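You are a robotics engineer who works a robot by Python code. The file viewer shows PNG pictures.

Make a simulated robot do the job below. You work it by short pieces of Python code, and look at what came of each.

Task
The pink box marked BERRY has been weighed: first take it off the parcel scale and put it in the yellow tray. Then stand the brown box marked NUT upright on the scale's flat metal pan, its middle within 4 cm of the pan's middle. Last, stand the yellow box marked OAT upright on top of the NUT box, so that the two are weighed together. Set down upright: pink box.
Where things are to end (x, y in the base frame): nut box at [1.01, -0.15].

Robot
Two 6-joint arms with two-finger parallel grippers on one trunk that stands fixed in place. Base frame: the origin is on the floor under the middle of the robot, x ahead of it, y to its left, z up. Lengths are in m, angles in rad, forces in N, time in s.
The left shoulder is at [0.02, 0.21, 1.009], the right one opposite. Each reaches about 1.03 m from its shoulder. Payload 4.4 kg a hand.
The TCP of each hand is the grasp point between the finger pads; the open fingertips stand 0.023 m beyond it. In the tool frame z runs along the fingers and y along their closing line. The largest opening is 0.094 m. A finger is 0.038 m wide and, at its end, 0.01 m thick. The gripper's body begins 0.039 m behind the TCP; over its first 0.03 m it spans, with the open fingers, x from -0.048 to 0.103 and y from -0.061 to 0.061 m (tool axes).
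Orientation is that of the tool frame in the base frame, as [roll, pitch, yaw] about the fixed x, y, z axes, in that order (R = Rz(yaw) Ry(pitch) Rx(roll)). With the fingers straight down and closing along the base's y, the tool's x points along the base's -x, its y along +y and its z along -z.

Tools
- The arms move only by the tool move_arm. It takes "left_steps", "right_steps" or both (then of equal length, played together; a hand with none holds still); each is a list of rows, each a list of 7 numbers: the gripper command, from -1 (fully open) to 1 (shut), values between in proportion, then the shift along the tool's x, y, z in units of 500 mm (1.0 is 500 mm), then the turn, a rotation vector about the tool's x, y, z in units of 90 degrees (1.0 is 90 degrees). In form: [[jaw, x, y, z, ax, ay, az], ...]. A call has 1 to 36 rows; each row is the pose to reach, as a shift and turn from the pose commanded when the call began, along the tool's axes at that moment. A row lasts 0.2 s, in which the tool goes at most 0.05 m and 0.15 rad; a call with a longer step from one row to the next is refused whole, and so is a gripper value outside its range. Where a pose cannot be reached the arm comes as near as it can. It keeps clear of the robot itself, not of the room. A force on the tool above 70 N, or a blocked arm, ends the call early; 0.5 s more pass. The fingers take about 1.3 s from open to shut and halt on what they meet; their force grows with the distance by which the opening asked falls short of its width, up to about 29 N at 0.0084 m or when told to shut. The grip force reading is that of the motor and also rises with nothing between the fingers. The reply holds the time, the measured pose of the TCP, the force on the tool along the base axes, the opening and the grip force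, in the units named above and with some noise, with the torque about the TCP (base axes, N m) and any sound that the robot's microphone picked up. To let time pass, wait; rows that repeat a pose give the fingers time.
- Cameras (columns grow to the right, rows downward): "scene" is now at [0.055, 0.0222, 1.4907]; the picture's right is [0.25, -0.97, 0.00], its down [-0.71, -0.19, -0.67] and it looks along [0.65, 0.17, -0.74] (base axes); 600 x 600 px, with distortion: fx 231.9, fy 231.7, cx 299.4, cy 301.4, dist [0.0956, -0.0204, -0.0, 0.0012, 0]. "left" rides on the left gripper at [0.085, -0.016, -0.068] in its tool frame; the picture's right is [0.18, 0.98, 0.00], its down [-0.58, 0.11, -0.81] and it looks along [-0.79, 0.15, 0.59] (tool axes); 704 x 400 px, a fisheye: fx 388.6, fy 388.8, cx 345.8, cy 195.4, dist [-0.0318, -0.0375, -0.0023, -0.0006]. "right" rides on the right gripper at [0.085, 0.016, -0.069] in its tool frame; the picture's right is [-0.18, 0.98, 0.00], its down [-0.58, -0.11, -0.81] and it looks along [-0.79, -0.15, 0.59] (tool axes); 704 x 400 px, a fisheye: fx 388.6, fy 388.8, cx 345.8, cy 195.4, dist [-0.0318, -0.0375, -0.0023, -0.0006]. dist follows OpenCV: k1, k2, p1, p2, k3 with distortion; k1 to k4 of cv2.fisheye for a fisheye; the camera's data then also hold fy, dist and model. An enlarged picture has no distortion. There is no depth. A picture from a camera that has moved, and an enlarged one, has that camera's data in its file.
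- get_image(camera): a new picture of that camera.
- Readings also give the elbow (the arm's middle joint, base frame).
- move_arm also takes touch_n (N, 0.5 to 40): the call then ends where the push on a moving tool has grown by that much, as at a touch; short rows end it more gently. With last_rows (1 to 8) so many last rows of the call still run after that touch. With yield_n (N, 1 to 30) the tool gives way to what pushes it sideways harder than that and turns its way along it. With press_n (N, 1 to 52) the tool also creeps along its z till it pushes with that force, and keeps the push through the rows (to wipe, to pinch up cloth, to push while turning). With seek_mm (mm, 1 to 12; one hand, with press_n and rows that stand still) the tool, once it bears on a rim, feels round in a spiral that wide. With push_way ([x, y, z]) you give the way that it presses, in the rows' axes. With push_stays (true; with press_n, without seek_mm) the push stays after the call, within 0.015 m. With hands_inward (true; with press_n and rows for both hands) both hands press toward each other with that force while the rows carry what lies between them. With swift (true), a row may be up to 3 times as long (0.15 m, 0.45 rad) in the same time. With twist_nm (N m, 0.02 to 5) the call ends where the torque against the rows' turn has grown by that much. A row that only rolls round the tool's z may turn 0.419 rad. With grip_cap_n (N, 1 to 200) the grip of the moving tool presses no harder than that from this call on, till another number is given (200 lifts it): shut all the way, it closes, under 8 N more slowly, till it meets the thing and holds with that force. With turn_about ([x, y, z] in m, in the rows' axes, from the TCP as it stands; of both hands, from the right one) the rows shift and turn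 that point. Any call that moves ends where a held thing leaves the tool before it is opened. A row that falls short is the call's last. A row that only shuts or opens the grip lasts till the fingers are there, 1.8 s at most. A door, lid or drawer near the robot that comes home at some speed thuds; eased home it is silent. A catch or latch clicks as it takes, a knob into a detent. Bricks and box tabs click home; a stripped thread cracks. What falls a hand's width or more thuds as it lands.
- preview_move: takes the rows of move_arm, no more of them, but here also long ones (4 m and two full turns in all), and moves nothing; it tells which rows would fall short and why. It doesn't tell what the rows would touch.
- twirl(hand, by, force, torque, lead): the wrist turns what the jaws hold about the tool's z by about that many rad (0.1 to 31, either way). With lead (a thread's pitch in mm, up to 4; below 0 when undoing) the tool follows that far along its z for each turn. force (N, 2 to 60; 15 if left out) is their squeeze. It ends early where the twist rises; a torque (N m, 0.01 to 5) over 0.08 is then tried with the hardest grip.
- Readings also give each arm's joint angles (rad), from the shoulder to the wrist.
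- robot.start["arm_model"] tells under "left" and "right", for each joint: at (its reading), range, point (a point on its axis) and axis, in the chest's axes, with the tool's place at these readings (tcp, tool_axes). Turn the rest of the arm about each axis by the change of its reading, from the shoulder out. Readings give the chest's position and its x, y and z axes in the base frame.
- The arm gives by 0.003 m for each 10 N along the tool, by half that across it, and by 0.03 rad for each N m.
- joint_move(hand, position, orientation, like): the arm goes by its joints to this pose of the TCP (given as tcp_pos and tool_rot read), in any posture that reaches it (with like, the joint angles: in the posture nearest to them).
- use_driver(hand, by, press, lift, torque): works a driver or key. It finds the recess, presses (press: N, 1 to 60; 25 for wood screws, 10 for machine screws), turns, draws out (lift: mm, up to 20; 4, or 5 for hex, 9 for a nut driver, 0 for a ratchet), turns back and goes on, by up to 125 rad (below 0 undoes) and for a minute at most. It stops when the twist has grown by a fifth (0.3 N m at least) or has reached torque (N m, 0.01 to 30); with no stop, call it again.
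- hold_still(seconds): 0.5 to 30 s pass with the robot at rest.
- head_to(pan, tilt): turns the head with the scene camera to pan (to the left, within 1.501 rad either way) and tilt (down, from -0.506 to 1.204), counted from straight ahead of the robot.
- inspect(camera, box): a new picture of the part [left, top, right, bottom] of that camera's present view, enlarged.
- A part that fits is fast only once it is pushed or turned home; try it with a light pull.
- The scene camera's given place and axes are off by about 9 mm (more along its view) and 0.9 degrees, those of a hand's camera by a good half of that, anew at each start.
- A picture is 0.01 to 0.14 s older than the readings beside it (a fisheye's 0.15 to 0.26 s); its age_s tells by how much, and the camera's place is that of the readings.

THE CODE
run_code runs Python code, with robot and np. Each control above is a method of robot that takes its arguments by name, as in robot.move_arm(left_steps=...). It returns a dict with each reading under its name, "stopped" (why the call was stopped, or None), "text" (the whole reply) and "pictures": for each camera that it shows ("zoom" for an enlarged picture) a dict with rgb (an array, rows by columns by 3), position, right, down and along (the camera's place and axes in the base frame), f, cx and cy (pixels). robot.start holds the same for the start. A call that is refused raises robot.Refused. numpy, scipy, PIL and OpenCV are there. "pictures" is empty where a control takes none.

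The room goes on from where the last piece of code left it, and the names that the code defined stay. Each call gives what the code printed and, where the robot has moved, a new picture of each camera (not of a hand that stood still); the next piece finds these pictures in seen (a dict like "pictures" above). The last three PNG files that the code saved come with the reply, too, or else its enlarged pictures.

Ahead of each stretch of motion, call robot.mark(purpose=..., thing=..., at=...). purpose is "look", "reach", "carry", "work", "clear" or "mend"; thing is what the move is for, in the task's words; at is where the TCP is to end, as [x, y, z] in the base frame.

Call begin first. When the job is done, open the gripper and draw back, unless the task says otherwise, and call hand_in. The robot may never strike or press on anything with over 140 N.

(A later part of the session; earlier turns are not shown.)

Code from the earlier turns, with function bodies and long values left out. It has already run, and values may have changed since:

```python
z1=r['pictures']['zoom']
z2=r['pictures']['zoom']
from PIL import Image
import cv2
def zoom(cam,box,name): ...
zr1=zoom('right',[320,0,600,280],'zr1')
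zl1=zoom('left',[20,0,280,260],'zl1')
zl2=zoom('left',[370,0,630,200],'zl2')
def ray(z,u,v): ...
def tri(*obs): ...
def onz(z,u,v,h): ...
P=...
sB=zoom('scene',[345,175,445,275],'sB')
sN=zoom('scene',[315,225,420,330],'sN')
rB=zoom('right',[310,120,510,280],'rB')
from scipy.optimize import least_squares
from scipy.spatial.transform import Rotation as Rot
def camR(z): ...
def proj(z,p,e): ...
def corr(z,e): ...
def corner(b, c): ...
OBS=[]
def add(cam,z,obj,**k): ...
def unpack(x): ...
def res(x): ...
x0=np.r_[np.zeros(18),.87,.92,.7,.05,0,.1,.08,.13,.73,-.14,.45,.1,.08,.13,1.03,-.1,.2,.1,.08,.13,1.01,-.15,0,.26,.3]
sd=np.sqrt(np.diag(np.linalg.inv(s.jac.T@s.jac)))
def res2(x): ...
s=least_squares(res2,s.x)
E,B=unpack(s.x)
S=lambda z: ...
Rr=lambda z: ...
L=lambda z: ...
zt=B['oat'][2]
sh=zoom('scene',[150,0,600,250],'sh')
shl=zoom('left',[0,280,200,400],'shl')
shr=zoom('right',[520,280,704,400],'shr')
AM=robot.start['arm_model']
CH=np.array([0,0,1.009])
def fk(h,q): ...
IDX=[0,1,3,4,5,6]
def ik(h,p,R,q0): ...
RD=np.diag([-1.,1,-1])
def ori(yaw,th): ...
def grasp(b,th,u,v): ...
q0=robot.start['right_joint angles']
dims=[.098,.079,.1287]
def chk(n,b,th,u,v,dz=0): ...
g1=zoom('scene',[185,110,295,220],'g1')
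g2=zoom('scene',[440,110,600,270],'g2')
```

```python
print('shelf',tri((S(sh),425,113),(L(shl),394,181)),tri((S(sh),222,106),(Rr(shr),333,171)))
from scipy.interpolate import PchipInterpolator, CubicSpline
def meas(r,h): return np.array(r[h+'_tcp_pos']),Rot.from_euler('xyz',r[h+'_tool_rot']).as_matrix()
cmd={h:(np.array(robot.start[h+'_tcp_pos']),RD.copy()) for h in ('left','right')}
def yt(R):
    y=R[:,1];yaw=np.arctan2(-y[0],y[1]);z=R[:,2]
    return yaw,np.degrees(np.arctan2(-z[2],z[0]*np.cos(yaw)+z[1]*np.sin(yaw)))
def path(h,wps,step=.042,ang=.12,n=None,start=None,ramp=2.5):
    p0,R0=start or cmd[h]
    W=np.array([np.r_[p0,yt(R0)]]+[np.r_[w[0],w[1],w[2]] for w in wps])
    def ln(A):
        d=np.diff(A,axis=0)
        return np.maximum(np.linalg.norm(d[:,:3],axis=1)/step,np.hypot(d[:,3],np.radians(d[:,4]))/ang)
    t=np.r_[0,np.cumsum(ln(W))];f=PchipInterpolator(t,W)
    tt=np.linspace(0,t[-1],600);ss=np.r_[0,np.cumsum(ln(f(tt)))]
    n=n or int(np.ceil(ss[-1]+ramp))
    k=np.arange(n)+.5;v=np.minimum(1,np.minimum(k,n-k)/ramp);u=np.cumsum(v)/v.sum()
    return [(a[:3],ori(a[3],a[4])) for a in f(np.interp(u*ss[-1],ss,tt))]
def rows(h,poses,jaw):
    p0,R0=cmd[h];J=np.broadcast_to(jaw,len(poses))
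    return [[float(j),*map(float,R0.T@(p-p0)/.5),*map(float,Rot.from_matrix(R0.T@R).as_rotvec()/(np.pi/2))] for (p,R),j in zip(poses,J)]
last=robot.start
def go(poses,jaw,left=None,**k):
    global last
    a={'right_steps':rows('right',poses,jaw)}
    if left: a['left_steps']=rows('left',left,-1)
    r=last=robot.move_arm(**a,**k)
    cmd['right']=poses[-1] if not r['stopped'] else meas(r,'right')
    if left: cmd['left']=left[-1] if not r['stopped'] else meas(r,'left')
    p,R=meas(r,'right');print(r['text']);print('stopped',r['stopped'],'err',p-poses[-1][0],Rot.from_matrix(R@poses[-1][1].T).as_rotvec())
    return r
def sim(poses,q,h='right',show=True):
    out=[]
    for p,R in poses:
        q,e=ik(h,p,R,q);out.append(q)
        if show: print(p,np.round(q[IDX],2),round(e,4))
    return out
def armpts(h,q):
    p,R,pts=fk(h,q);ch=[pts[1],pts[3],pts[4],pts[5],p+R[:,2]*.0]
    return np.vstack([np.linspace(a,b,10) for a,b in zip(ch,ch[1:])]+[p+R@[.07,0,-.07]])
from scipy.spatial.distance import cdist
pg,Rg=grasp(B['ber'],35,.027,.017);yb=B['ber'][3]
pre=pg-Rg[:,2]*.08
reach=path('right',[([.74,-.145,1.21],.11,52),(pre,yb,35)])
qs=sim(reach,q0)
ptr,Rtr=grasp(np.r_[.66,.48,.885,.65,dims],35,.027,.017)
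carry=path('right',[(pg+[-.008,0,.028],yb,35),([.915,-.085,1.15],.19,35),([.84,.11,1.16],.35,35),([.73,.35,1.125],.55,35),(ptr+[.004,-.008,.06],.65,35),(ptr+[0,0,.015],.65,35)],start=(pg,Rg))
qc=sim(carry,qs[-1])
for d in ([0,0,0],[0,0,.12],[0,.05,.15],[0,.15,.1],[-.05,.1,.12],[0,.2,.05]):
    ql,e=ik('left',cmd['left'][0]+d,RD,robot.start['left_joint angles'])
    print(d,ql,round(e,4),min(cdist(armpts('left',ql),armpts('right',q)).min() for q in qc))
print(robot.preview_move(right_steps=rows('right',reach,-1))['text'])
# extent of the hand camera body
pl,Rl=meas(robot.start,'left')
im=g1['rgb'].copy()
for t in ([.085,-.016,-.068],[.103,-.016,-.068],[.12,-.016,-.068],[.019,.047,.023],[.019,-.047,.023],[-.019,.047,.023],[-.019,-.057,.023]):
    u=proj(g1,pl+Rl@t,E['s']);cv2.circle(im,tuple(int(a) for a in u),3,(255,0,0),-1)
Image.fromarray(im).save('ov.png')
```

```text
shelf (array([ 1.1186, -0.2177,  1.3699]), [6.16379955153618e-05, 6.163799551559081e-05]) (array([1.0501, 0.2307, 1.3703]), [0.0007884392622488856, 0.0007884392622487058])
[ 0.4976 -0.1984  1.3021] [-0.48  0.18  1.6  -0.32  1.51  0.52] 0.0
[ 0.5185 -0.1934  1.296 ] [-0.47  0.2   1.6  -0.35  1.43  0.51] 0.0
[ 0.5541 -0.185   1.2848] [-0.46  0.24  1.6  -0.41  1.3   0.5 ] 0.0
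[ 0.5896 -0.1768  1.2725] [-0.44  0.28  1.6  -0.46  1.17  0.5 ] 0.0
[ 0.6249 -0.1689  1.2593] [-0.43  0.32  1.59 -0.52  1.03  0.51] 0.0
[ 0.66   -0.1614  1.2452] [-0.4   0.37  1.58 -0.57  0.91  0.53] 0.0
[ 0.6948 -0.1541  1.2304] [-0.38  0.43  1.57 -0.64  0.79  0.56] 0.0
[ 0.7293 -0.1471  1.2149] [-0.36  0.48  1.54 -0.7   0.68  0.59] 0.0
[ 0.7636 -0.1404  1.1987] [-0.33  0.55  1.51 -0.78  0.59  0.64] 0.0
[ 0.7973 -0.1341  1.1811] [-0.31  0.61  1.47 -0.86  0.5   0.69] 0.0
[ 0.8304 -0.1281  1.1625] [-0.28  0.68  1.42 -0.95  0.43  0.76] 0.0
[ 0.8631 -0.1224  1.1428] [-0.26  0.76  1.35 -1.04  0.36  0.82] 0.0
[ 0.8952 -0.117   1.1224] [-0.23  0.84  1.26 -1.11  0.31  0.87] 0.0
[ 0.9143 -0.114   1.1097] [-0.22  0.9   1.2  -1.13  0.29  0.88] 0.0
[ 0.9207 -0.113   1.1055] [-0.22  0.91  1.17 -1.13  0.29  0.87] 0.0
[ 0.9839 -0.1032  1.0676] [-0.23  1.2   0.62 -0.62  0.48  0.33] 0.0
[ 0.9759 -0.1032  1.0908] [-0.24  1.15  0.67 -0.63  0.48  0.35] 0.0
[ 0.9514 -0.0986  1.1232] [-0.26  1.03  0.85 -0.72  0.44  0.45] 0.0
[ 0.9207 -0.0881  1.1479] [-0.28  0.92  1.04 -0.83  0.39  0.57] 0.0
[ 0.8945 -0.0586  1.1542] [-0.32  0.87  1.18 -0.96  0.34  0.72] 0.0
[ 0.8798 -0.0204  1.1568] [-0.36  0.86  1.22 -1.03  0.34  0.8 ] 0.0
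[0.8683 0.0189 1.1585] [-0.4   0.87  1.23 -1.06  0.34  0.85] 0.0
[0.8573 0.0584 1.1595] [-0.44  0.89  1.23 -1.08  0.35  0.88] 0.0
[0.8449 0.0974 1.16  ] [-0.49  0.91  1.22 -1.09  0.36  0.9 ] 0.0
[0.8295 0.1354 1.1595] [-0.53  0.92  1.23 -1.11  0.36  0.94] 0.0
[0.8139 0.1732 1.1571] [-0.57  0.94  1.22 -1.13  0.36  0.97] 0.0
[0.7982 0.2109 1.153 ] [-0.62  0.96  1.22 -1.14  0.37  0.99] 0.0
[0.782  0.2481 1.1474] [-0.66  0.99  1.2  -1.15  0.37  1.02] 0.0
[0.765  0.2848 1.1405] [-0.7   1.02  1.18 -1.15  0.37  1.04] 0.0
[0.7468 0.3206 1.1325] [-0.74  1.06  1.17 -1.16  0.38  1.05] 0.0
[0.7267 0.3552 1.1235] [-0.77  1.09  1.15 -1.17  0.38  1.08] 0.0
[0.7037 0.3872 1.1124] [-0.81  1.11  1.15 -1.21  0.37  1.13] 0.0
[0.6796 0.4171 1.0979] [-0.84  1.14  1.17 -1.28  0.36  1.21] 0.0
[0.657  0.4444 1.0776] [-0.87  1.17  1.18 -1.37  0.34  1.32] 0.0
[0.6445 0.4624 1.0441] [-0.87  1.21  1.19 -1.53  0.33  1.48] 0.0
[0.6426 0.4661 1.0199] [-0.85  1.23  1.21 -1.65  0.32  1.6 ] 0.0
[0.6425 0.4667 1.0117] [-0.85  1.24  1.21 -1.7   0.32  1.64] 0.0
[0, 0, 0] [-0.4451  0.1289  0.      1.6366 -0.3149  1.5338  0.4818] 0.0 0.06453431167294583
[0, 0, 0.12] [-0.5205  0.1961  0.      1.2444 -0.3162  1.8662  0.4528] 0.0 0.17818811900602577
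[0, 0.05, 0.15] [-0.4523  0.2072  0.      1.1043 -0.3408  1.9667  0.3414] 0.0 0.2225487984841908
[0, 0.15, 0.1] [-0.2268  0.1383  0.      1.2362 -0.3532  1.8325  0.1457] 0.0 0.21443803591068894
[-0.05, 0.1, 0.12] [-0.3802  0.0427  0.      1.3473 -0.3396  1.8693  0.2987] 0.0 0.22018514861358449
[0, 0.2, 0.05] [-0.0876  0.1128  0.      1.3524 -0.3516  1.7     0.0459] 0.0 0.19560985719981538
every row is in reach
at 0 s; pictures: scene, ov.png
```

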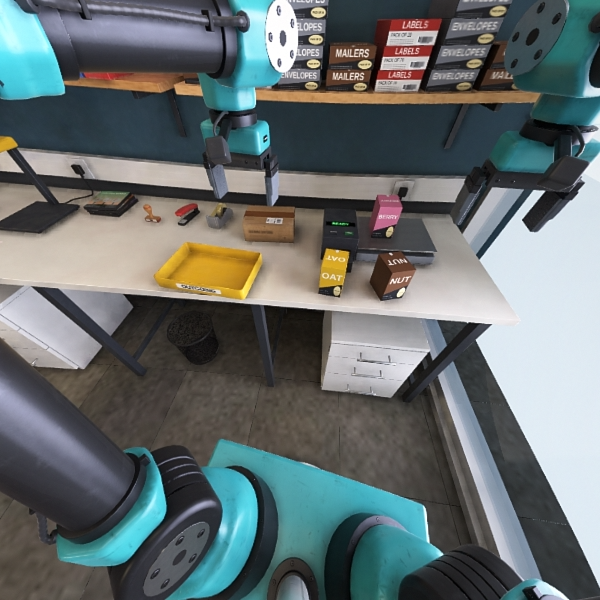

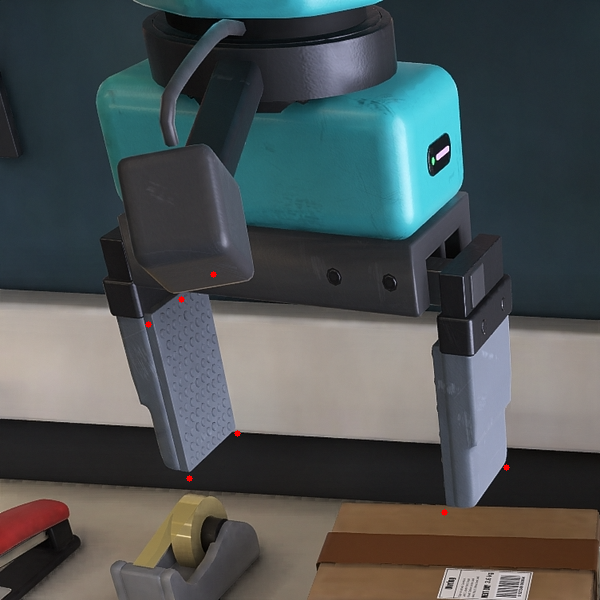

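```python
def campt(h,a,b,c):
    sg=1 if h=='left' else -1
    return np.array([.085,-.016*sg,-.0685])+a*np.array([.184*sg,.983,0])+b*np.array([-.581,.11*sg,-.806])+c*np.array([-.792,.148*sg,.591])
pr,Rr0=meas(robot.start,'right')
def f(x):
    a,b1,b2,c1,c2=x;r=[]
    for (aa,bb,cc),uv in [((a,b1,c1),(117,159)),((-a,b1,c1),(210,142)),((-a,b2,c1),(230,251)),((a,b2,c1),(136,266)),((a,b2,c2),(167,296)),((-a,b2,c2),(256,282))]:
        r+=list(proj(g1,pl+Rl@campt('left',aa,bb,cc),E['s'])-uv)
    for (aa,bb,cc),uv in [((a,b1,c1),(463,179)),((-a,b1,c1),(546,207)),((a,b2,c2),(362,283)),((-a,b2,c2),(440,310))]:
        r+=list(proj(g2,pr+Rr0@campt('right',aa,bb,cc),E['s'])-uv)
    return r
sc=least_squares(f,[.015,.015,-.015,-.03,0]);print(sc.x,np.round(sc.fun))
a,b1,b2,c1,c2=sc.x
CB=np.array([campt('right',aa,bb,cc) for aa in(a,-a) for bb in(b1,b2) for cc in(c1,c2)]);print(CB)
for th in(17,20,25,30,35): 
    w=CB@ori(0,th).T;print(th,w[w[:,2].argmin()])
```

```text
[ 0.0108  0.0173 -0.0046 -0.0254  0.0009] [ 12.  -8.   9.  12.  -9.   5.  -4. -13.   7.  -4.  -0.  13.  -6.   5.
   6. -10.   5.  10.   9.  -3.]
[[ 0.0931  0.0284 -0.0975]
 [ 0.0722  0.0245 -0.0819]
 [ 0.1058  0.0308 -0.0798]
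 [ 0.085   0.027  -0.0643]
 [ 0.097   0.0073 -0.0975]
 [ 0.0762  0.0034 -0.0819]
 [ 0.1098  0.0097 -0.0798]
 [ 0.0889  0.0058 -0.0643]]
17 [-0.1084  0.0097 -0.0816]
20 [-0.1125  0.0097 -0.0758]
25 [-0.1187  0.0097 -0.0658]
30 [-0.124   0.0097 -0.0552]
35 [-0.1283  0.0097 -0.0441]
at 0 s; pictures: none, as the robot has not moved
```

```python
lp=path('left',[(cmd['left'][0]+[-.05,.13,.12],0,90)],n=len(reach))
print(robot.preview_move(right_steps=rows('right',reach,-1),left_steps=rows('left',lp,-1))['text'])
robot.mark(purpose='reach',thing='pink box marked BERRY',at=[float(a) for a in pg])
r=go(reach,-1,left=lp)
```

```text
every row is in reach
time_s: 3.4
left_tcp_pos: [0.4301, 0.3575, 1.4226]
left_tool_rot: [-3.139, 0.001, 3.141]
left_wrist_force: [0.1, -0.1, 0.0]
left_torque: [-0.01, 0.0, -0.03]
left_grip_width: 0.0943
left_grip_force: 0.0
left_joint angles: [-0.312, 0.042, 0.0, 1.319, -0.346, 1.873, 0.223]
left_elbow: [0.0776, 0.3516, 1.4516]
right_tcp_pos: [0.9192, -0.1113, 1.1069]
right_tool_rot: [3.137, 0.957, -3.001]
right_wrist_force: [1.3, 1.0, -0.3]
right_torque: [-0.03, 0.02, -0.01]
right_grip_width: 0.0943
right_grip_force: 0.1
right_joint angles: [-0.223, 0.916, 0.0, 1.168, -1.114, 0.297, 0.864]
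right_elbow: [0.4038, -0.2118, 1.2777]
left joints allow a turn about the tool's z of: [3.142, -2.793]
right joints allow a turn about the tool's z of: [2.094, -3.84]
chest position: [-0.0006, -0.0001, 1.009]
chest axes: [[1.0, 0.0, 0.0], [0.0, 1.0, 0.0], [0.0, 0.0, 1.0]]
head pan, tilt: [0.255, 0.831]
stopped None err [-0.0015  0.0017  0.0014] [ 0.0022  0.0033 -0.0053]
at 3 s; pictures: scene, right, left
```

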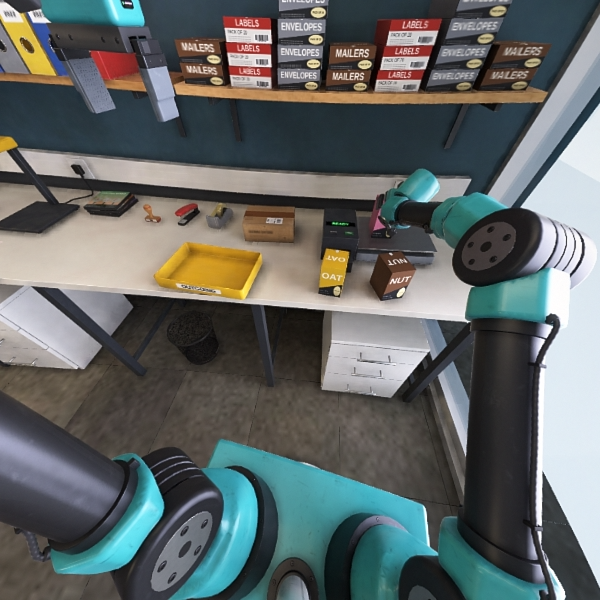

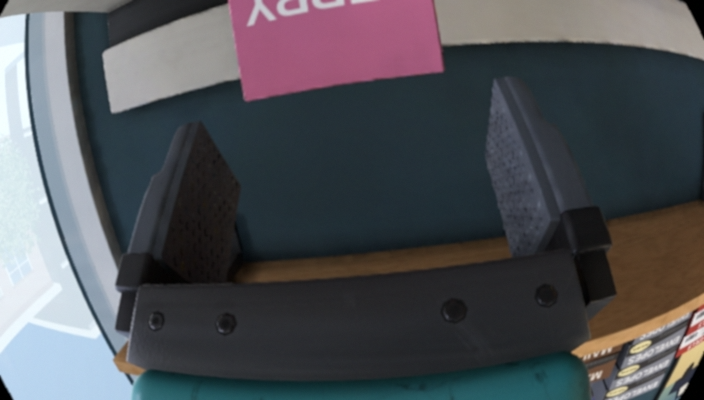

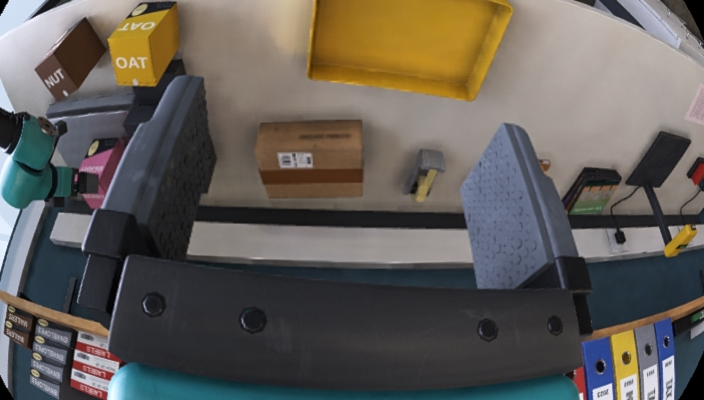

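```python
def overlay(z,cam,objs,name):
    im=z['rgb'].copy()
    for b in objs:
        for c in ['tFL','tFR','tBL','tBR','bFL','bFR','bBL','bBR']:
            u=proj(z,corner(b,c),E[cam])
            if 0<u[0]<im.shape[1] and 0<u[1]<im.shape[0]:
                print(name,c,np.round(u,1));cv2.circle(im,tuple(int(round(a)) for a in u),2,(0,255,0),-1)
    Image.fromarray(im).save(name+'.png')
def zm(cam,box): return robot.inspect(camera=cam,box=box)['pictures']['zoom']
r2=zm('right',[160,0,540,280]);overlay(r2,'r',[B['ber']],'r2')
l2=zm('left',[10,0,210,220]);overlay(l2,'l',[B['ber'],B['nut'],B['oat']],'l2')
p,R=meas(last,'right')
for t in ([.019,.047,.023],[.019,-.047,.023],[-.019,.047,.023],[-.019,-.047,.023]): print(t,proj(r2,p+R@t,E['r']))
```

```text
r2 tFL [490.9 254.2]
r2 tFR [173.1 306.8]
r2 tBL [455.3 257.1]
r2 tBR [261.5 289.3]
l2 tFL [507.  567.7]
l2 tFR [446.4 566.1]
l2 tBL [544.9 608.6]
l2 tBR [490.7 607.3]
l2 bFL [546.7 499.7]
l2 bFR [492.4 498.2]
l2 bBL [577.3 543.3]
l2 bBR [528.2 542. ]
l2 tFL [341.2 320.1]
l2 tFR [282.7 341.5]
l2 tBL [439.9 407.8]
l2 tBR [386.2 423.7]
l2 bFL [417.5 262.6]
l2 bFR [364.5 282.9]
l2 bBL [495.1 346.6]
l2 bBR [446.2 362.3]
l2 tFL [581.5 340.5]
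l2 tFR [493.4 325.7]
l2 tBL [608.1 424.8]
l2 tBR [532.8 413.8]
l2 bFL [623.9 281.4]
l2 bFR [548.7 267.6]
l2 bBL [642.2 362.9]
l2 bBR [576.5 352.1]
[0.019, 0.047, 0.023] [569.058 253.196]
[0.019, -0.047, 0.023] [ 90.4721 329.7576]
[-0.019, 0.047, 0.023] [547.1562 394.1858]
[-0.019, -0.047, 0.023] [168.7651 442.5129]
at 3 s; pictures: r2.png, l2.png
```

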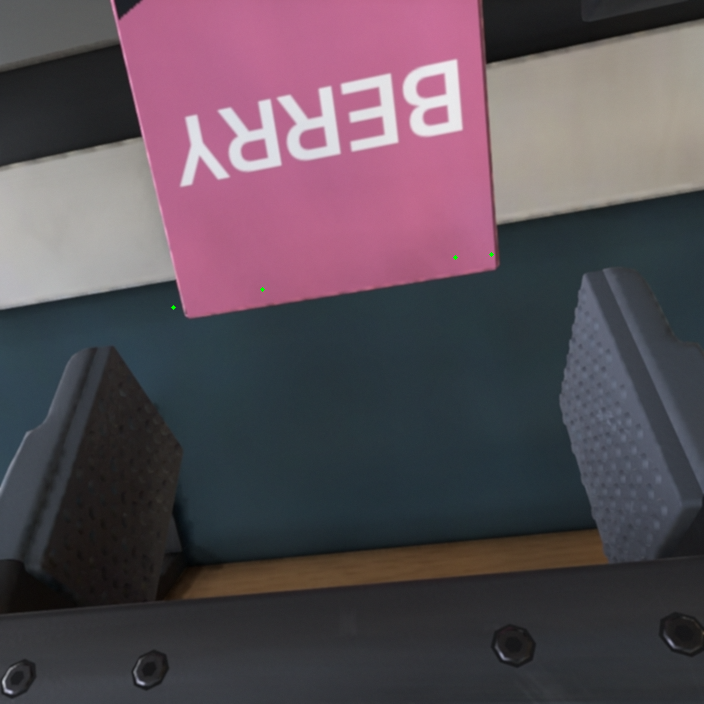

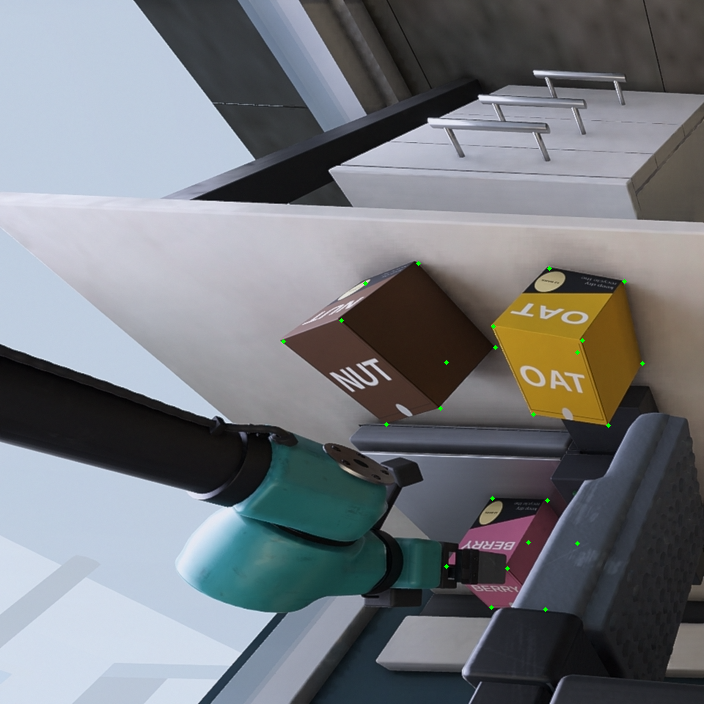

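```python
CL=[('r',r2,'ber','tFL',(499,268)),('r',r2,'ber','tFR',(186,318))]
p2,R2=meas(last,'right')
def res3(x):
    E,B=unpack(x);r=list(res2(x))
    for cam,z,obj,c,uv in CL: r+=list((proj(z,corner(B[obj],c),E[cam])-uv)/2.)
    hw,gy,tz=x[43:46]
    for t,uv in (([hw,gy,tz],(583,273)),([hw,-gy,tz],(112,347)),([-hw,gy,tz],(559,398)),([-hw,-gy,tz],(183,447))):
        r+=list((proj(r2,p2+R2@t,E['r'])-uv)/3.)
    return np.r_[r,(hw-.017)/.003,(gy-.047)/.001,(tz-.023)/.001]
s=least_squares(res3,np.r_[s.x[:43],.017,.047,.023]);E,B=unpack(s.x)
print(E);print(B);print(s.x[43:],np.round(s.fun[-23:],1))
pg,Rg=grasp(B['ber'],35,.027,.017);yb=B['ber'][3]
print(pg,R2.T@(pg-p2))
```

```text
{'s': array([ 0.0025, -0.    , -0.0021, -0.0074,  0.0159, -0.0015]), 'r': array([-0.0032, -0.0028, -0.0063, -0.0054,  0.0113,  0.0047]), 'l': array([-0.0004, -0.0021, -0.0039,  0.0027, -0.0045, -0.0037])}
{'oat': array([0.6939, 0.0485, 0.8811, 0.0053, 0.0984, 0.0787, 0.129 ]), 'nut': array([ 0.7276, -0.146 ,  0.8811,  0.4509,  0.0981,  0.079 ,  0.1286]), 'ber': array([ 1.0065, -0.1008,  0.9482,  0.1507,  0.0981,  0.0796,  0.1291]), 'pan': array([ 1.0117, -0.15  ,  0.9482,  0.1483,  0.2469,  0.2935,  0.    ])}
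[0.0178 0.0474 0.0224] [ 0.5 -0.   0.3 -0.3  0.4  0.   0.5  0.6  0.1 -0.2 -0.5  0.1 -0.2  0.
  0.4 -0.5 -0.   0.2 -0.7 -0.2  0.3  0.4 -0.6]
[ 0.9847 -0.1041  1.0603] [ 0.0002 -0.0024  0.0806]
at 3 s; pictures: none, as the robot has not moved
```

```python
cmd['right']=((cmd['right'][0]+p2)/2,cmd['right'][1])
r=go(path('right',[(pg,yb,35)],step=.025,ramp=2),-1)
r3=zm('right',[100,0,620,400]);overlay(r3,'r',[B['ber']],'r3')
```

```text
time_s: 5.0
left_tcp_pos: [0.4299, 0.3573, 1.4226]
left_tool_rot: [-3.141, 0.001, 3.141]
left_wrist_force: [0.5, 0.2, -0.3]
left_torque: [0.01, 0.02, 0.0]
left_grip_width: 0.0943
left_grip_force: 0.1
left_joint angles: [-0.314, 0.042, 0.0, 1.319, -0.347, 1.873, 0.223]
left_elbow: [0.0776, 0.3516, 1.4516]
right_tcp_pos: [0.9871, -0.1048, 1.0591]
right_tool_rot: [3.137, 0.957, -3.001]
right_wrist_force: [0.1, 0.7, 0.2]
right_torque: [0.0, 0.0, 0.0]
right_grip_width: 0.0943
right_grip_force: 0.0
right_joint angles: [-0.227, 1.215, 0.0, 0.595, -0.604, 0.482, 0.319]
right_elbow: [0.4594, -0.1568, 1.1625]
right joints allow a turn about the tool's z of: [2.618, -3.316]
chest position: [-0.0006, -0.0001, 1.009]
chest axes: [[1.0, 0.0, 0.0], [0.0, 1.0, 0.0], [0.0, 0.0, 1.0]]
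head pan, tilt: [0.255, 0.831]
stopped None err [ 0.0024 -0.0007 -0.0012] [ 0.0022  0.0033 -0.0063]
r3 tFL [488.7 419.1]
r3 tFR [195.3 442.4]
r3 tBL [421.2 316.9]
r3 tBR [271.4 335.1]
r3 bBL [400.5   5.9]
r3 bBR [212.6  52. ]
at 5 s; pictures: scene, right, r3.png
```

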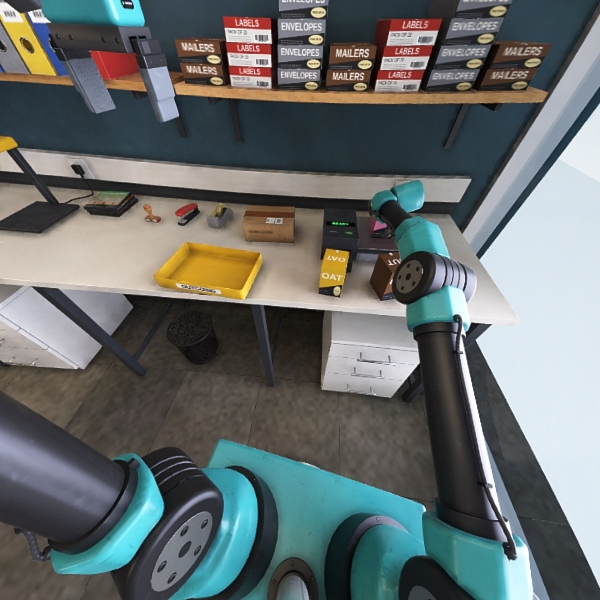

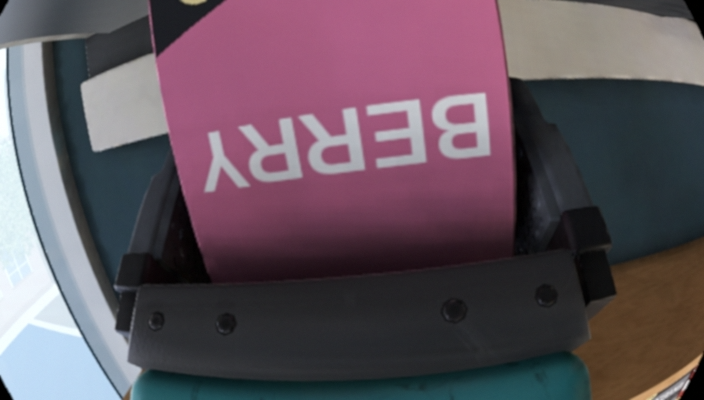

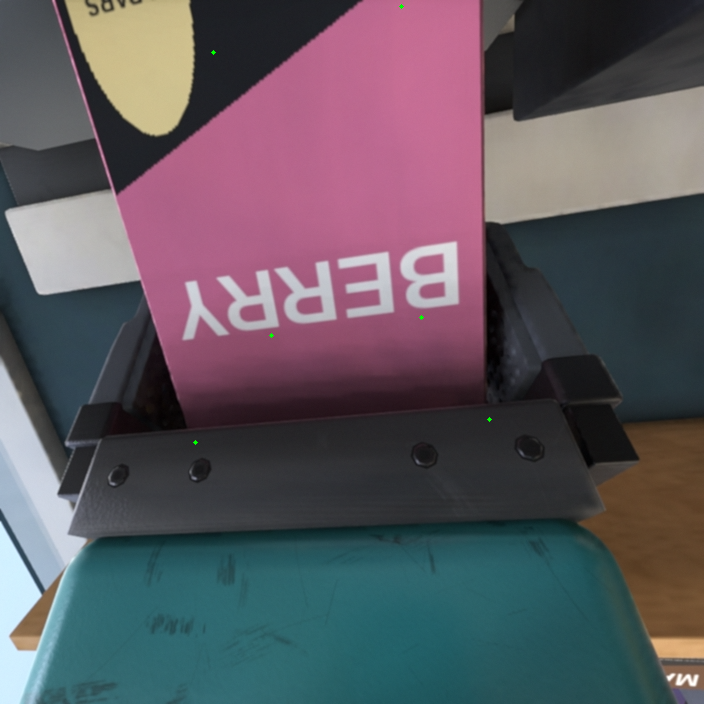

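```python
r=last=robot.move_arm(right_steps=[[1,0,0,0,0,0,0]])
print(r['right_grip_width'],r['right_grip_force'],r['right_wrist_force'],r['right_tcp_pos'],r['right_tool_rot'])
held0=r['pictures'].get('right')
pgm,Rgm=meas(r,'right')
assert .072<r['right_grip_width']<.083
ptr,Rtr=grasp(np.r_[.655,.48,.885,.65,dims],35,.029,.018)
carry=path('right',[(pg+[-.007,0,.028],yb,35),([.915,-.085,1.152],.19,35),([.84,.11,1.162],.35,35),([.73,.35,1.13],.55,35),(ptr+[.004,-.008,.07],.65,35),(ptr+[0,0,.02],.65,35)],step=.038,ramp=3)
t=robot.preview_move(right_steps=rows('right',carry,1))['text'];print(t)
assert 'every row' in t
robot.mark(purpose='carry',thing='pink box marked BERRY',at=[float(a) for a in ptr])
r=go(carry,1)
if held0: Image.fromarray(held0['rgb']).save('held0.png')
```

```text
0.0783 29.1 [0.4, -0.3, -0.6] [0.9869, -0.1046, 1.0594] [3.134, 0.958, -2.991]
every row is in reach
time_s: 9.8
left_tcp_pos: [0.4298, 0.3574, 1.4226]
left_tool_rot: [-3.141, 0.001, 3.14]
left_wrist_force: [0.0, 0.8, 0.2]
left_torque: [0.03, 0.01, 0.01]
left_grip_width: 0.0943
left_grip_force: 0.0
left_joint angles: [-0.314, 0.042, 0.0, 1.319, -0.347, 1.873, 0.223]
left_elbow: [0.0776, 0.3516, 1.4516]
right_tcp_pos: [0.7695, 0.2771, 1.148]
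right_tool_rot: [-3.14, 0.959, -2.656]
right_wrist_force: [-0.1, -0.6, -0.4]
right_torque: [-0.01, 0.01, 0.0]
right_grip_width: 0.0103
right_grip_force: 0.1
right_joint angles: [-0.693, 1.016, 0.0, 1.171, -1.119, 0.386, 0.997]
right_elbow: [0.3412, -0.0288, 1.2983]
right joints allow a turn about the tool's z of: [1.92, -4.014]
chest position: [-0.0007, -0.0, 1.009]
chest axes: [[1.0, 0.0, 0.0], [0.0, 1.0, 0.0], [0.0, 0.0, 1.0]]
head pan, tilt: [0.255, 0.831]
heard: thud
stopped in row 16 (right hand): the held thing left the tool; the commanded pose is now the measured one
stopped stopped in row 16 (right hand): the held thing left the tool; the commanded pose is now the measured one err [ 0.1304 -0.1908  0.1323] [-0.0013  0.0003 -0.1657]
at 10 s; pictures: scene, right
```

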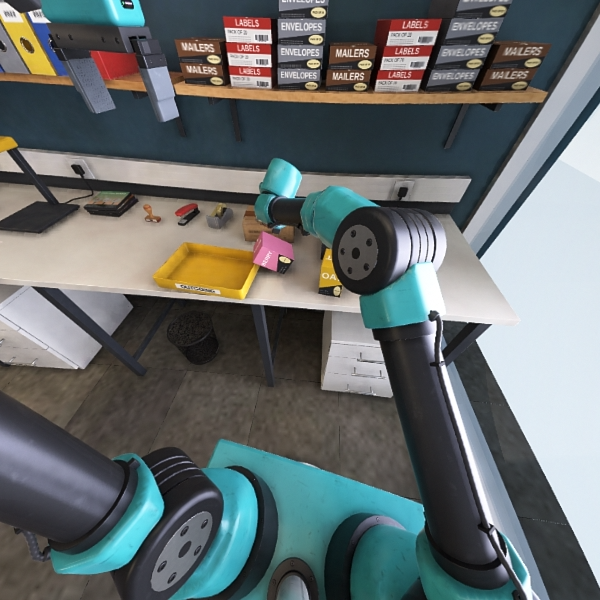

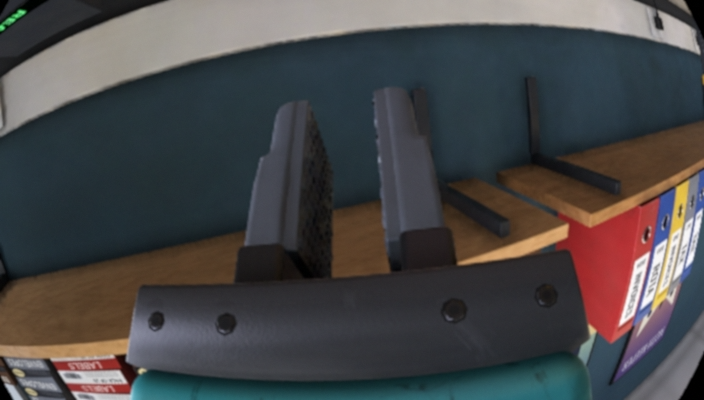

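```python
s4=zoom('scene',[220,200,320,300],'s4')
s4b=zoom('scene',[140,180,360,340],'s4b')
l4=robot.get_image(camera='left')['pictures']['left'];Image.fromarray(l4['rgb']).save('l4.png')
print(last.keys())
```

```text
s4 {'position': array([0.055 , 0.0222, 1.4907]), 'right': array([ 0.252 , -0.9677,  0.    ]), 'down': array([-0.7144, -0.186 , -0.6745]), 'along': array([ 0.6528,  0.17  , -0.7382]), 'f': 1401.8, 'cx': 475.4, 'cy': 605.5, 'age_s': 0.04, 'rgb': (600, 600, 3)}
s4b {'position': array([0.055 , 0.0222, 1.4907]), 'right': array([ 0.252 , -0.9677,  0.    ]), 'down': array([-0.7144, -0.186 , -0.6745]), 'along': array([ 0.6528,  0.17  , -0.7382]), 'f': 651.5, 'cx': 431.3, 'cy': 412.2, 'age_s': 0.04, 'rgb': (600, 600, 3)}
dict_keys(['stopped', 'text', 'time_s', 'left_tcp_pos', 'left_tool_rot', 'left_wrist_force', 'left_torque', 'left_grip_width', 'left_grip_force', 'left_joint angles', 'left_elbow', 'right_tcp_pos', 'right_tool_rot', 'right_wrist_force', 'right_torque', 'right_grip_width', 'right_grip_force', 'right_joint angles', 'right_elbow', "right joints allow a turn about the tool's z of", 'chest position', 'chest axes', 'head pan, tilt', 'heard', 'stopped in row 16 (right hand)', 'pictures'])
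at 10 s; pictures: s4.png, s4b.png, l4.png
```

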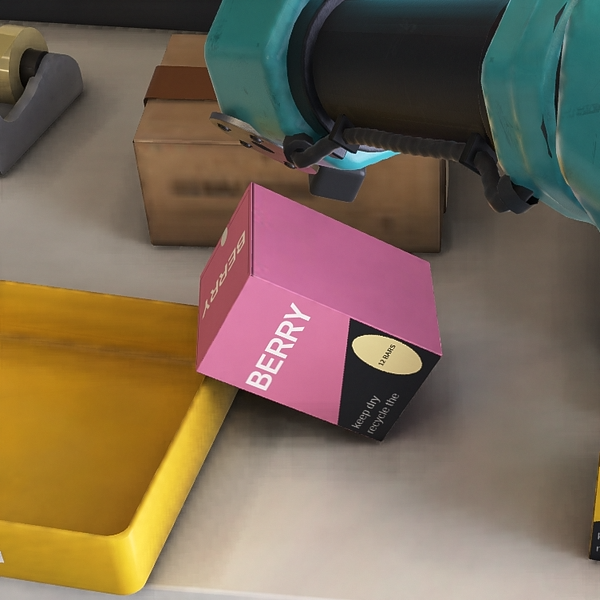

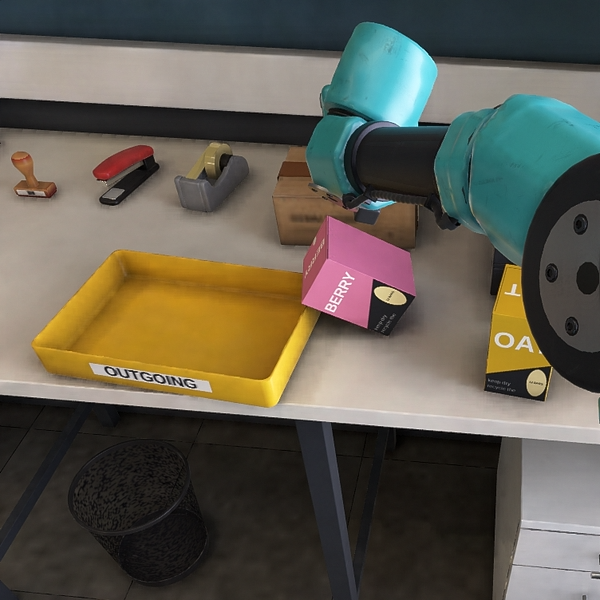

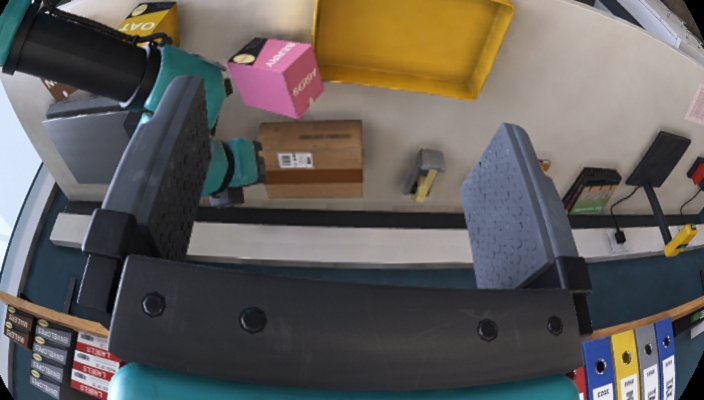

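```python
l5=zoom('left',[215,15,345,135],'l5')
s5=zoom('scene',[235,215,310,290],'s5')
l6=zoom('left',[280,0,540,160],'l6')
```

```text
l5 {'position': array([0.3449, 0.3411, 1.4915]), 'right': array([-0.1825,  0.9832, -0.0025]), 'down': array([0.5815, 0.11  , 0.8061]), 'along': array([ 0.7929,  0.1457, -0.5917]), 'f': 1832.2, 'cx': 708.0, 'cy': 983.4, 'age_s': 0.186, 'rgb': (704, 704, 3)}
s5 {'position': array([0.055 , 0.0222, 1.4907]), 'right': array([ 0.252 , -0.9677,  0.    ]), 'down': array([-0.7144, -0.186 , -0.6745]), 'along': array([ 0.6528,  0.17  , -0.7382]), 'f': 1864.9, 'cx': 514.4, 'cy': 688.9, 'age_s': 0.04, 'rgb': (600, 600, 3)}
l6 {'position': array([0.3449, 0.3411, 1.4915]), 'right': array([-0.1825,  0.9832, -0.0025]), 'down': array([0.5815, 0.11  , 0.8061]), 'along': array([ 0.7929,  0.1457, -0.5917]), 'f': 858.7, 'cx': 162.9, 'cy': 663.4, 'age_s': 0.186, 'rgb': (704, 704, 3)}
at 10 s; pictures: l5.png, s5.png, l6.png
```

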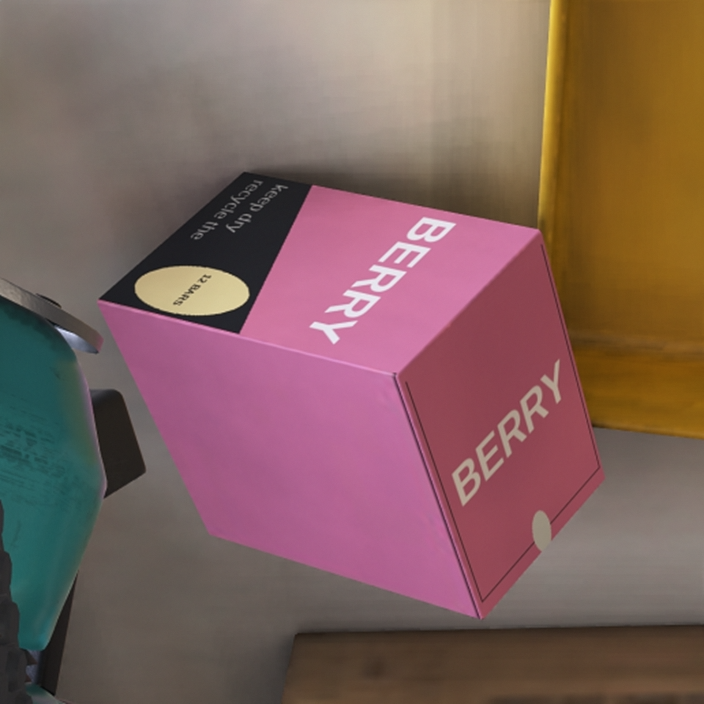

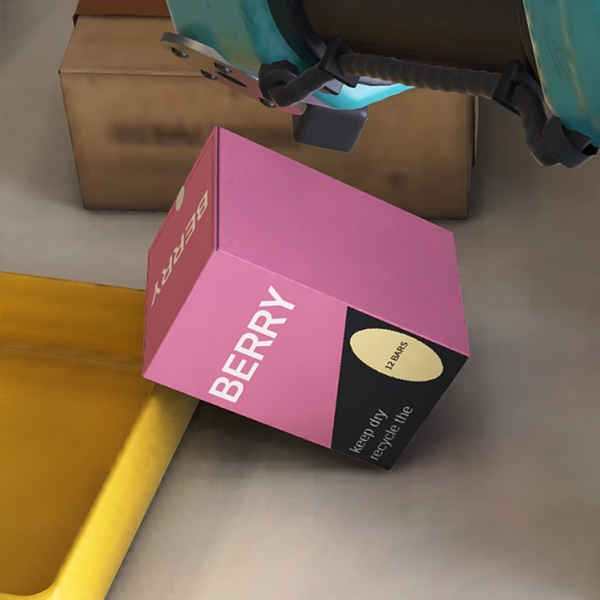

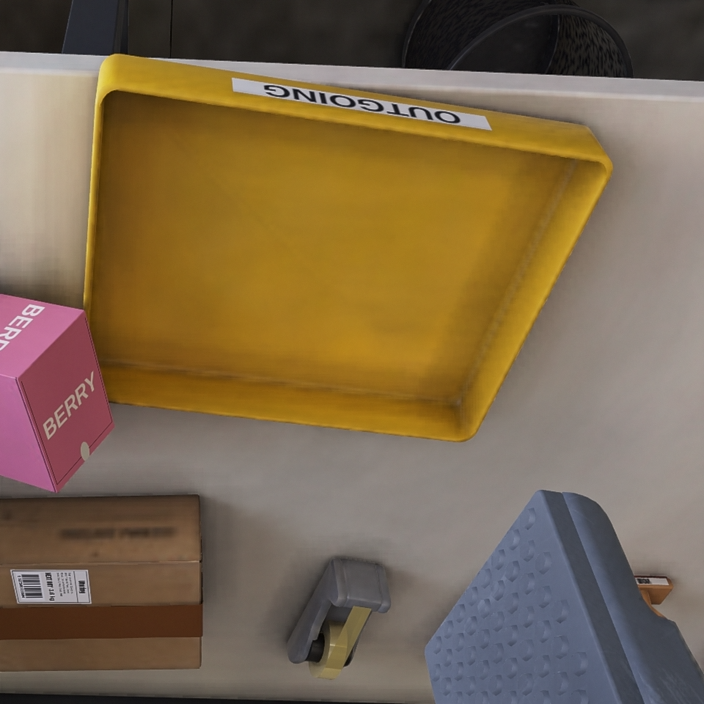

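```python
D=np.array([.098,.079,.129])
def loc(c): return np.array([-1 if c[1]=='F' else 1,1 if c[2]=='L' else -1,1 if c[0]=='t' else -1])*D/2
def fit6(obs,x0):
    def f(x):
        R=Rot.from_rotvec(x[3:]).as_matrix()
        return np.concatenate([proj(z,x[:3]+R@loc(c),E[cam])-uv for cam,z,d in obs for c,uv in d.items()])
    s=least_squares(f,x0);print('res',np.round(s.fun,1));return s.x[:3],Rot.from_rotvec(s.x[3:]).as_matrix()
cb,Rb=fit6([('s',s5,dict(tBR=(217,125),tFR=(217,250),tFL=(141,376),tBL=(148,253),bFL=(389,471),bFR=(470,355),bBR=(452,232))),
 ('l',l5,dict(bFL=(244,172),bFR=(98,300),bBR=(209,533),tBR=(482,620),tBL=(606,477),tFL=(541,230),tFR=(396,374)))],[.75,.27,.94,-1.1,0,0])
print(cb,Rb,Rot.from_matrix(Rb).as_euler('xyz',degrees=True))
for c in ['tFL','tFR','tBL','tBR','bFL','bFR','bBL','bBR']: print(c,cb+Rb@loc(c))
S=lambda z:corr(z,E['s']);Rr=lambda z:corr(z,E['r']);L=lambda z:corr(z,E['l'])
print('tray FL',tri((S(s4b),33,344),(L(l6),611,168)),'BL',tri((S(s4b),116,250),(L(l6),467,440)),'FR',tri((S(s4b),267,378),(L(l6),104,94)))
zr=.931
for uv in [(100,110),(92,220),(86,300),(115,403),(280,422),(450,441),(125,90),(360,124),(595,160),(608,182),(477,428)]: print(uv,onz(L(l6),*uv,zr))
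for uv in [(150,392),(62,570),(140,289),(0,272)]: print(uv,onz(S(s5),*uv,zr))
print('parcel',onz(S(s5),82,210,.881),onz(S(s5),467,218,.881))
print('printer foot',onz(S(sN),183,268,.881),onz(S(sN),209,269,.881),onz(S(sN),38,194,.881))
```

```text
res [-0.  -0.7 -0.2 -2.7  2.6  0.1  0.9 -2.7  1.  -1.   1.8  0.   2.3  0.2
  2.2 -0.6 -1.  -0.   0.9 -0.3  0.8 -2.3  0.7 -0.3  1.2 -1.4  0.9 -0.3]
[0.7458 0.2886 0.9512] [[ 0.9394 -0.1708 -0.2973]
 [ 0.3428  0.4835  0.8054]
 [ 0.0062 -0.8585  0.5128]] [-59.1501  -0.3548  20.0464]
tFL [0.6738 0.3428 0.9501]
tFR [0.6873 0.3046 1.0179]
tBL [0.7659 0.3764 0.9507]
tBR [0.7794 0.3382 1.0185]
bFL [0.7122 0.2389 0.8839]
bFR [0.7257 0.2007 0.9517]
bBL [0.8042 0.2725 0.8845]
bBR [0.8177 0.2343 0.9523]
tray FL (array([0.5314, 0.6511, 0.9308]), [0.00024213709603559914, 0.00024213709603566856]) BL (array([0.7369, 0.6581, 0.9358]), [0.0018125323212946803, 0.001812532321294793]) FR (array([0.5472, 0.3391, 0.9344]), [0.00036999050005681177, 0.00036999050005665803])
(100, 110) [0.5575 0.3376 0.931 ]
(92, 220) [0.6222 0.3404 0.931 ]
(86, 300) [0.6782 0.3427 0.931 ]
(115, 403) [0.7598 0.3745 0.931 ]
(280, 422) [0.7531 0.506  0.931 ]
(450, 441) [0.7454 0.6468 0.931 ]
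(125, 90) [0.5445 0.3506 0.931 ]
(360, 124) [0.5365 0.4903 0.931 ]
(595, 160) [0.5291 0.6384 0.931 ]
(608, 182) [0.5393 0.6538 0.931 ]
(477, 428) [0.7293 0.6622 0.931 ]
(150, 392) [0.6853 0.3469 0.931 ]
(62, 570) [0.5636 0.339  0.931 ]
(140, 289) [0.7598 0.3815 0.931 ]
(0, 272) [0.7549 0.4547 0.931 ]
parcel [0.8844 0.4736 0.881 ] [0.9341 0.2594 0.881 ]
printer foot [0.7898 0.0042 0.881 ] [ 0.7934 -0.0135  0.881 ] [0.8453 0.1173 0.881 ]
at 10 s; pictures: none, as the robot has not moved
```

```python
def toolcam(z,e,p,R):
    c=corr(z,e);c['position']=R.T@(c['position']-p)
    for k in('right','down','along'): c[k]=R.T@c[k]
    return c
pl2,Rl2=meas(last,'left');pr2,Rr2=meas(last,'right')
g3=zm('scene',[20,0,200,140])
g4=zm('scene',[240,145,340,245])
HB={'finger+':([-.019,.047,-.0],[.019,.057,.023]),'finger-':([-.019,-.057,0],[.019,-.047,.023]),
'fb+':([-.019,.047,-.062],[.019,.061,0]),'fb-':([-.019,-.061,-.062],[.019,-.047,0]),
'rail':([-.022,-.05,-.068],[.022,.05,-.039]),'house':([-.025,-.052,-.112],[.025,.052,-.068])}
def drawbox(im,z,e,p,R,lo,hi,col=(255,0,0)):
    V=np.array([[x,y,zz] for x in(lo[0],hi[0]) for y in(lo[1],hi[1]) for zz in(lo[2],hi[2])])
    U=proj(z,p+V@R.T,e)
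    for i in range(8):
        for b in(1,2,4):
            if not i&b: cv2.line(im,tuple(int(round(a)) for a in U[i]),tuple(int(round(a)) for a in U[i|b]),col,1,cv2.LINE_AA)
ims=[]
for z,p,R in((g1,pl,Rl),(g2,pr,Rr0),(g3,pl2,Rl2)):
    im=z['rgb'].copy()
    for lo,hi in HB.values(): drawbox(im,z,E['s'],p,R,lo,hi)
    ims.append(im)
Image.fromarray(np.hstack(ims)).save('hand.png')
def j6axis(h,q):
    q2=np.array(q,float);q2[5]+=1e-3
    return Rot.from_matrix(fk(h,q2)[1]@fk(h,q)[1].T).as_rotvec()*1e3
ims=[]
for z,cam,q in((g4,'s',last['right_joint angles']),(l2,'l',[-0.223, 0.916, 0.0, 1.168, -1.114, 0.297, 0.864])):
    im=z['rgb'].copy();w=fk('right',q)[2][5];a=j6axis('right',q);print(a)
    for t in np.arange(-.15,.101,.05):
        u=proj(z,w+a*t,E[cam]);cv2.circle(im,tuple(int(x) for x in u),3,(255,0,0),-1);cv2.putText(im,'%.2f'%t,tuple(int(x) for x in u),0,.4,(255,255,0))
    p,R,_=fk('right',q)
    for lo,hi in HB.values(): drawbox(im,z,E[cam],p,R,lo,hi)
    ims.append(cv2.resize(im,(704,704)))
Image.fromarray(np.hstack(ims)).save('wrist.png')
```

```text
[-0.6789  0.2552 -0.6885]
[-0.5272  0.5806 -0.6204]
at 10 s; pictures: hand.png, wrist.png
```

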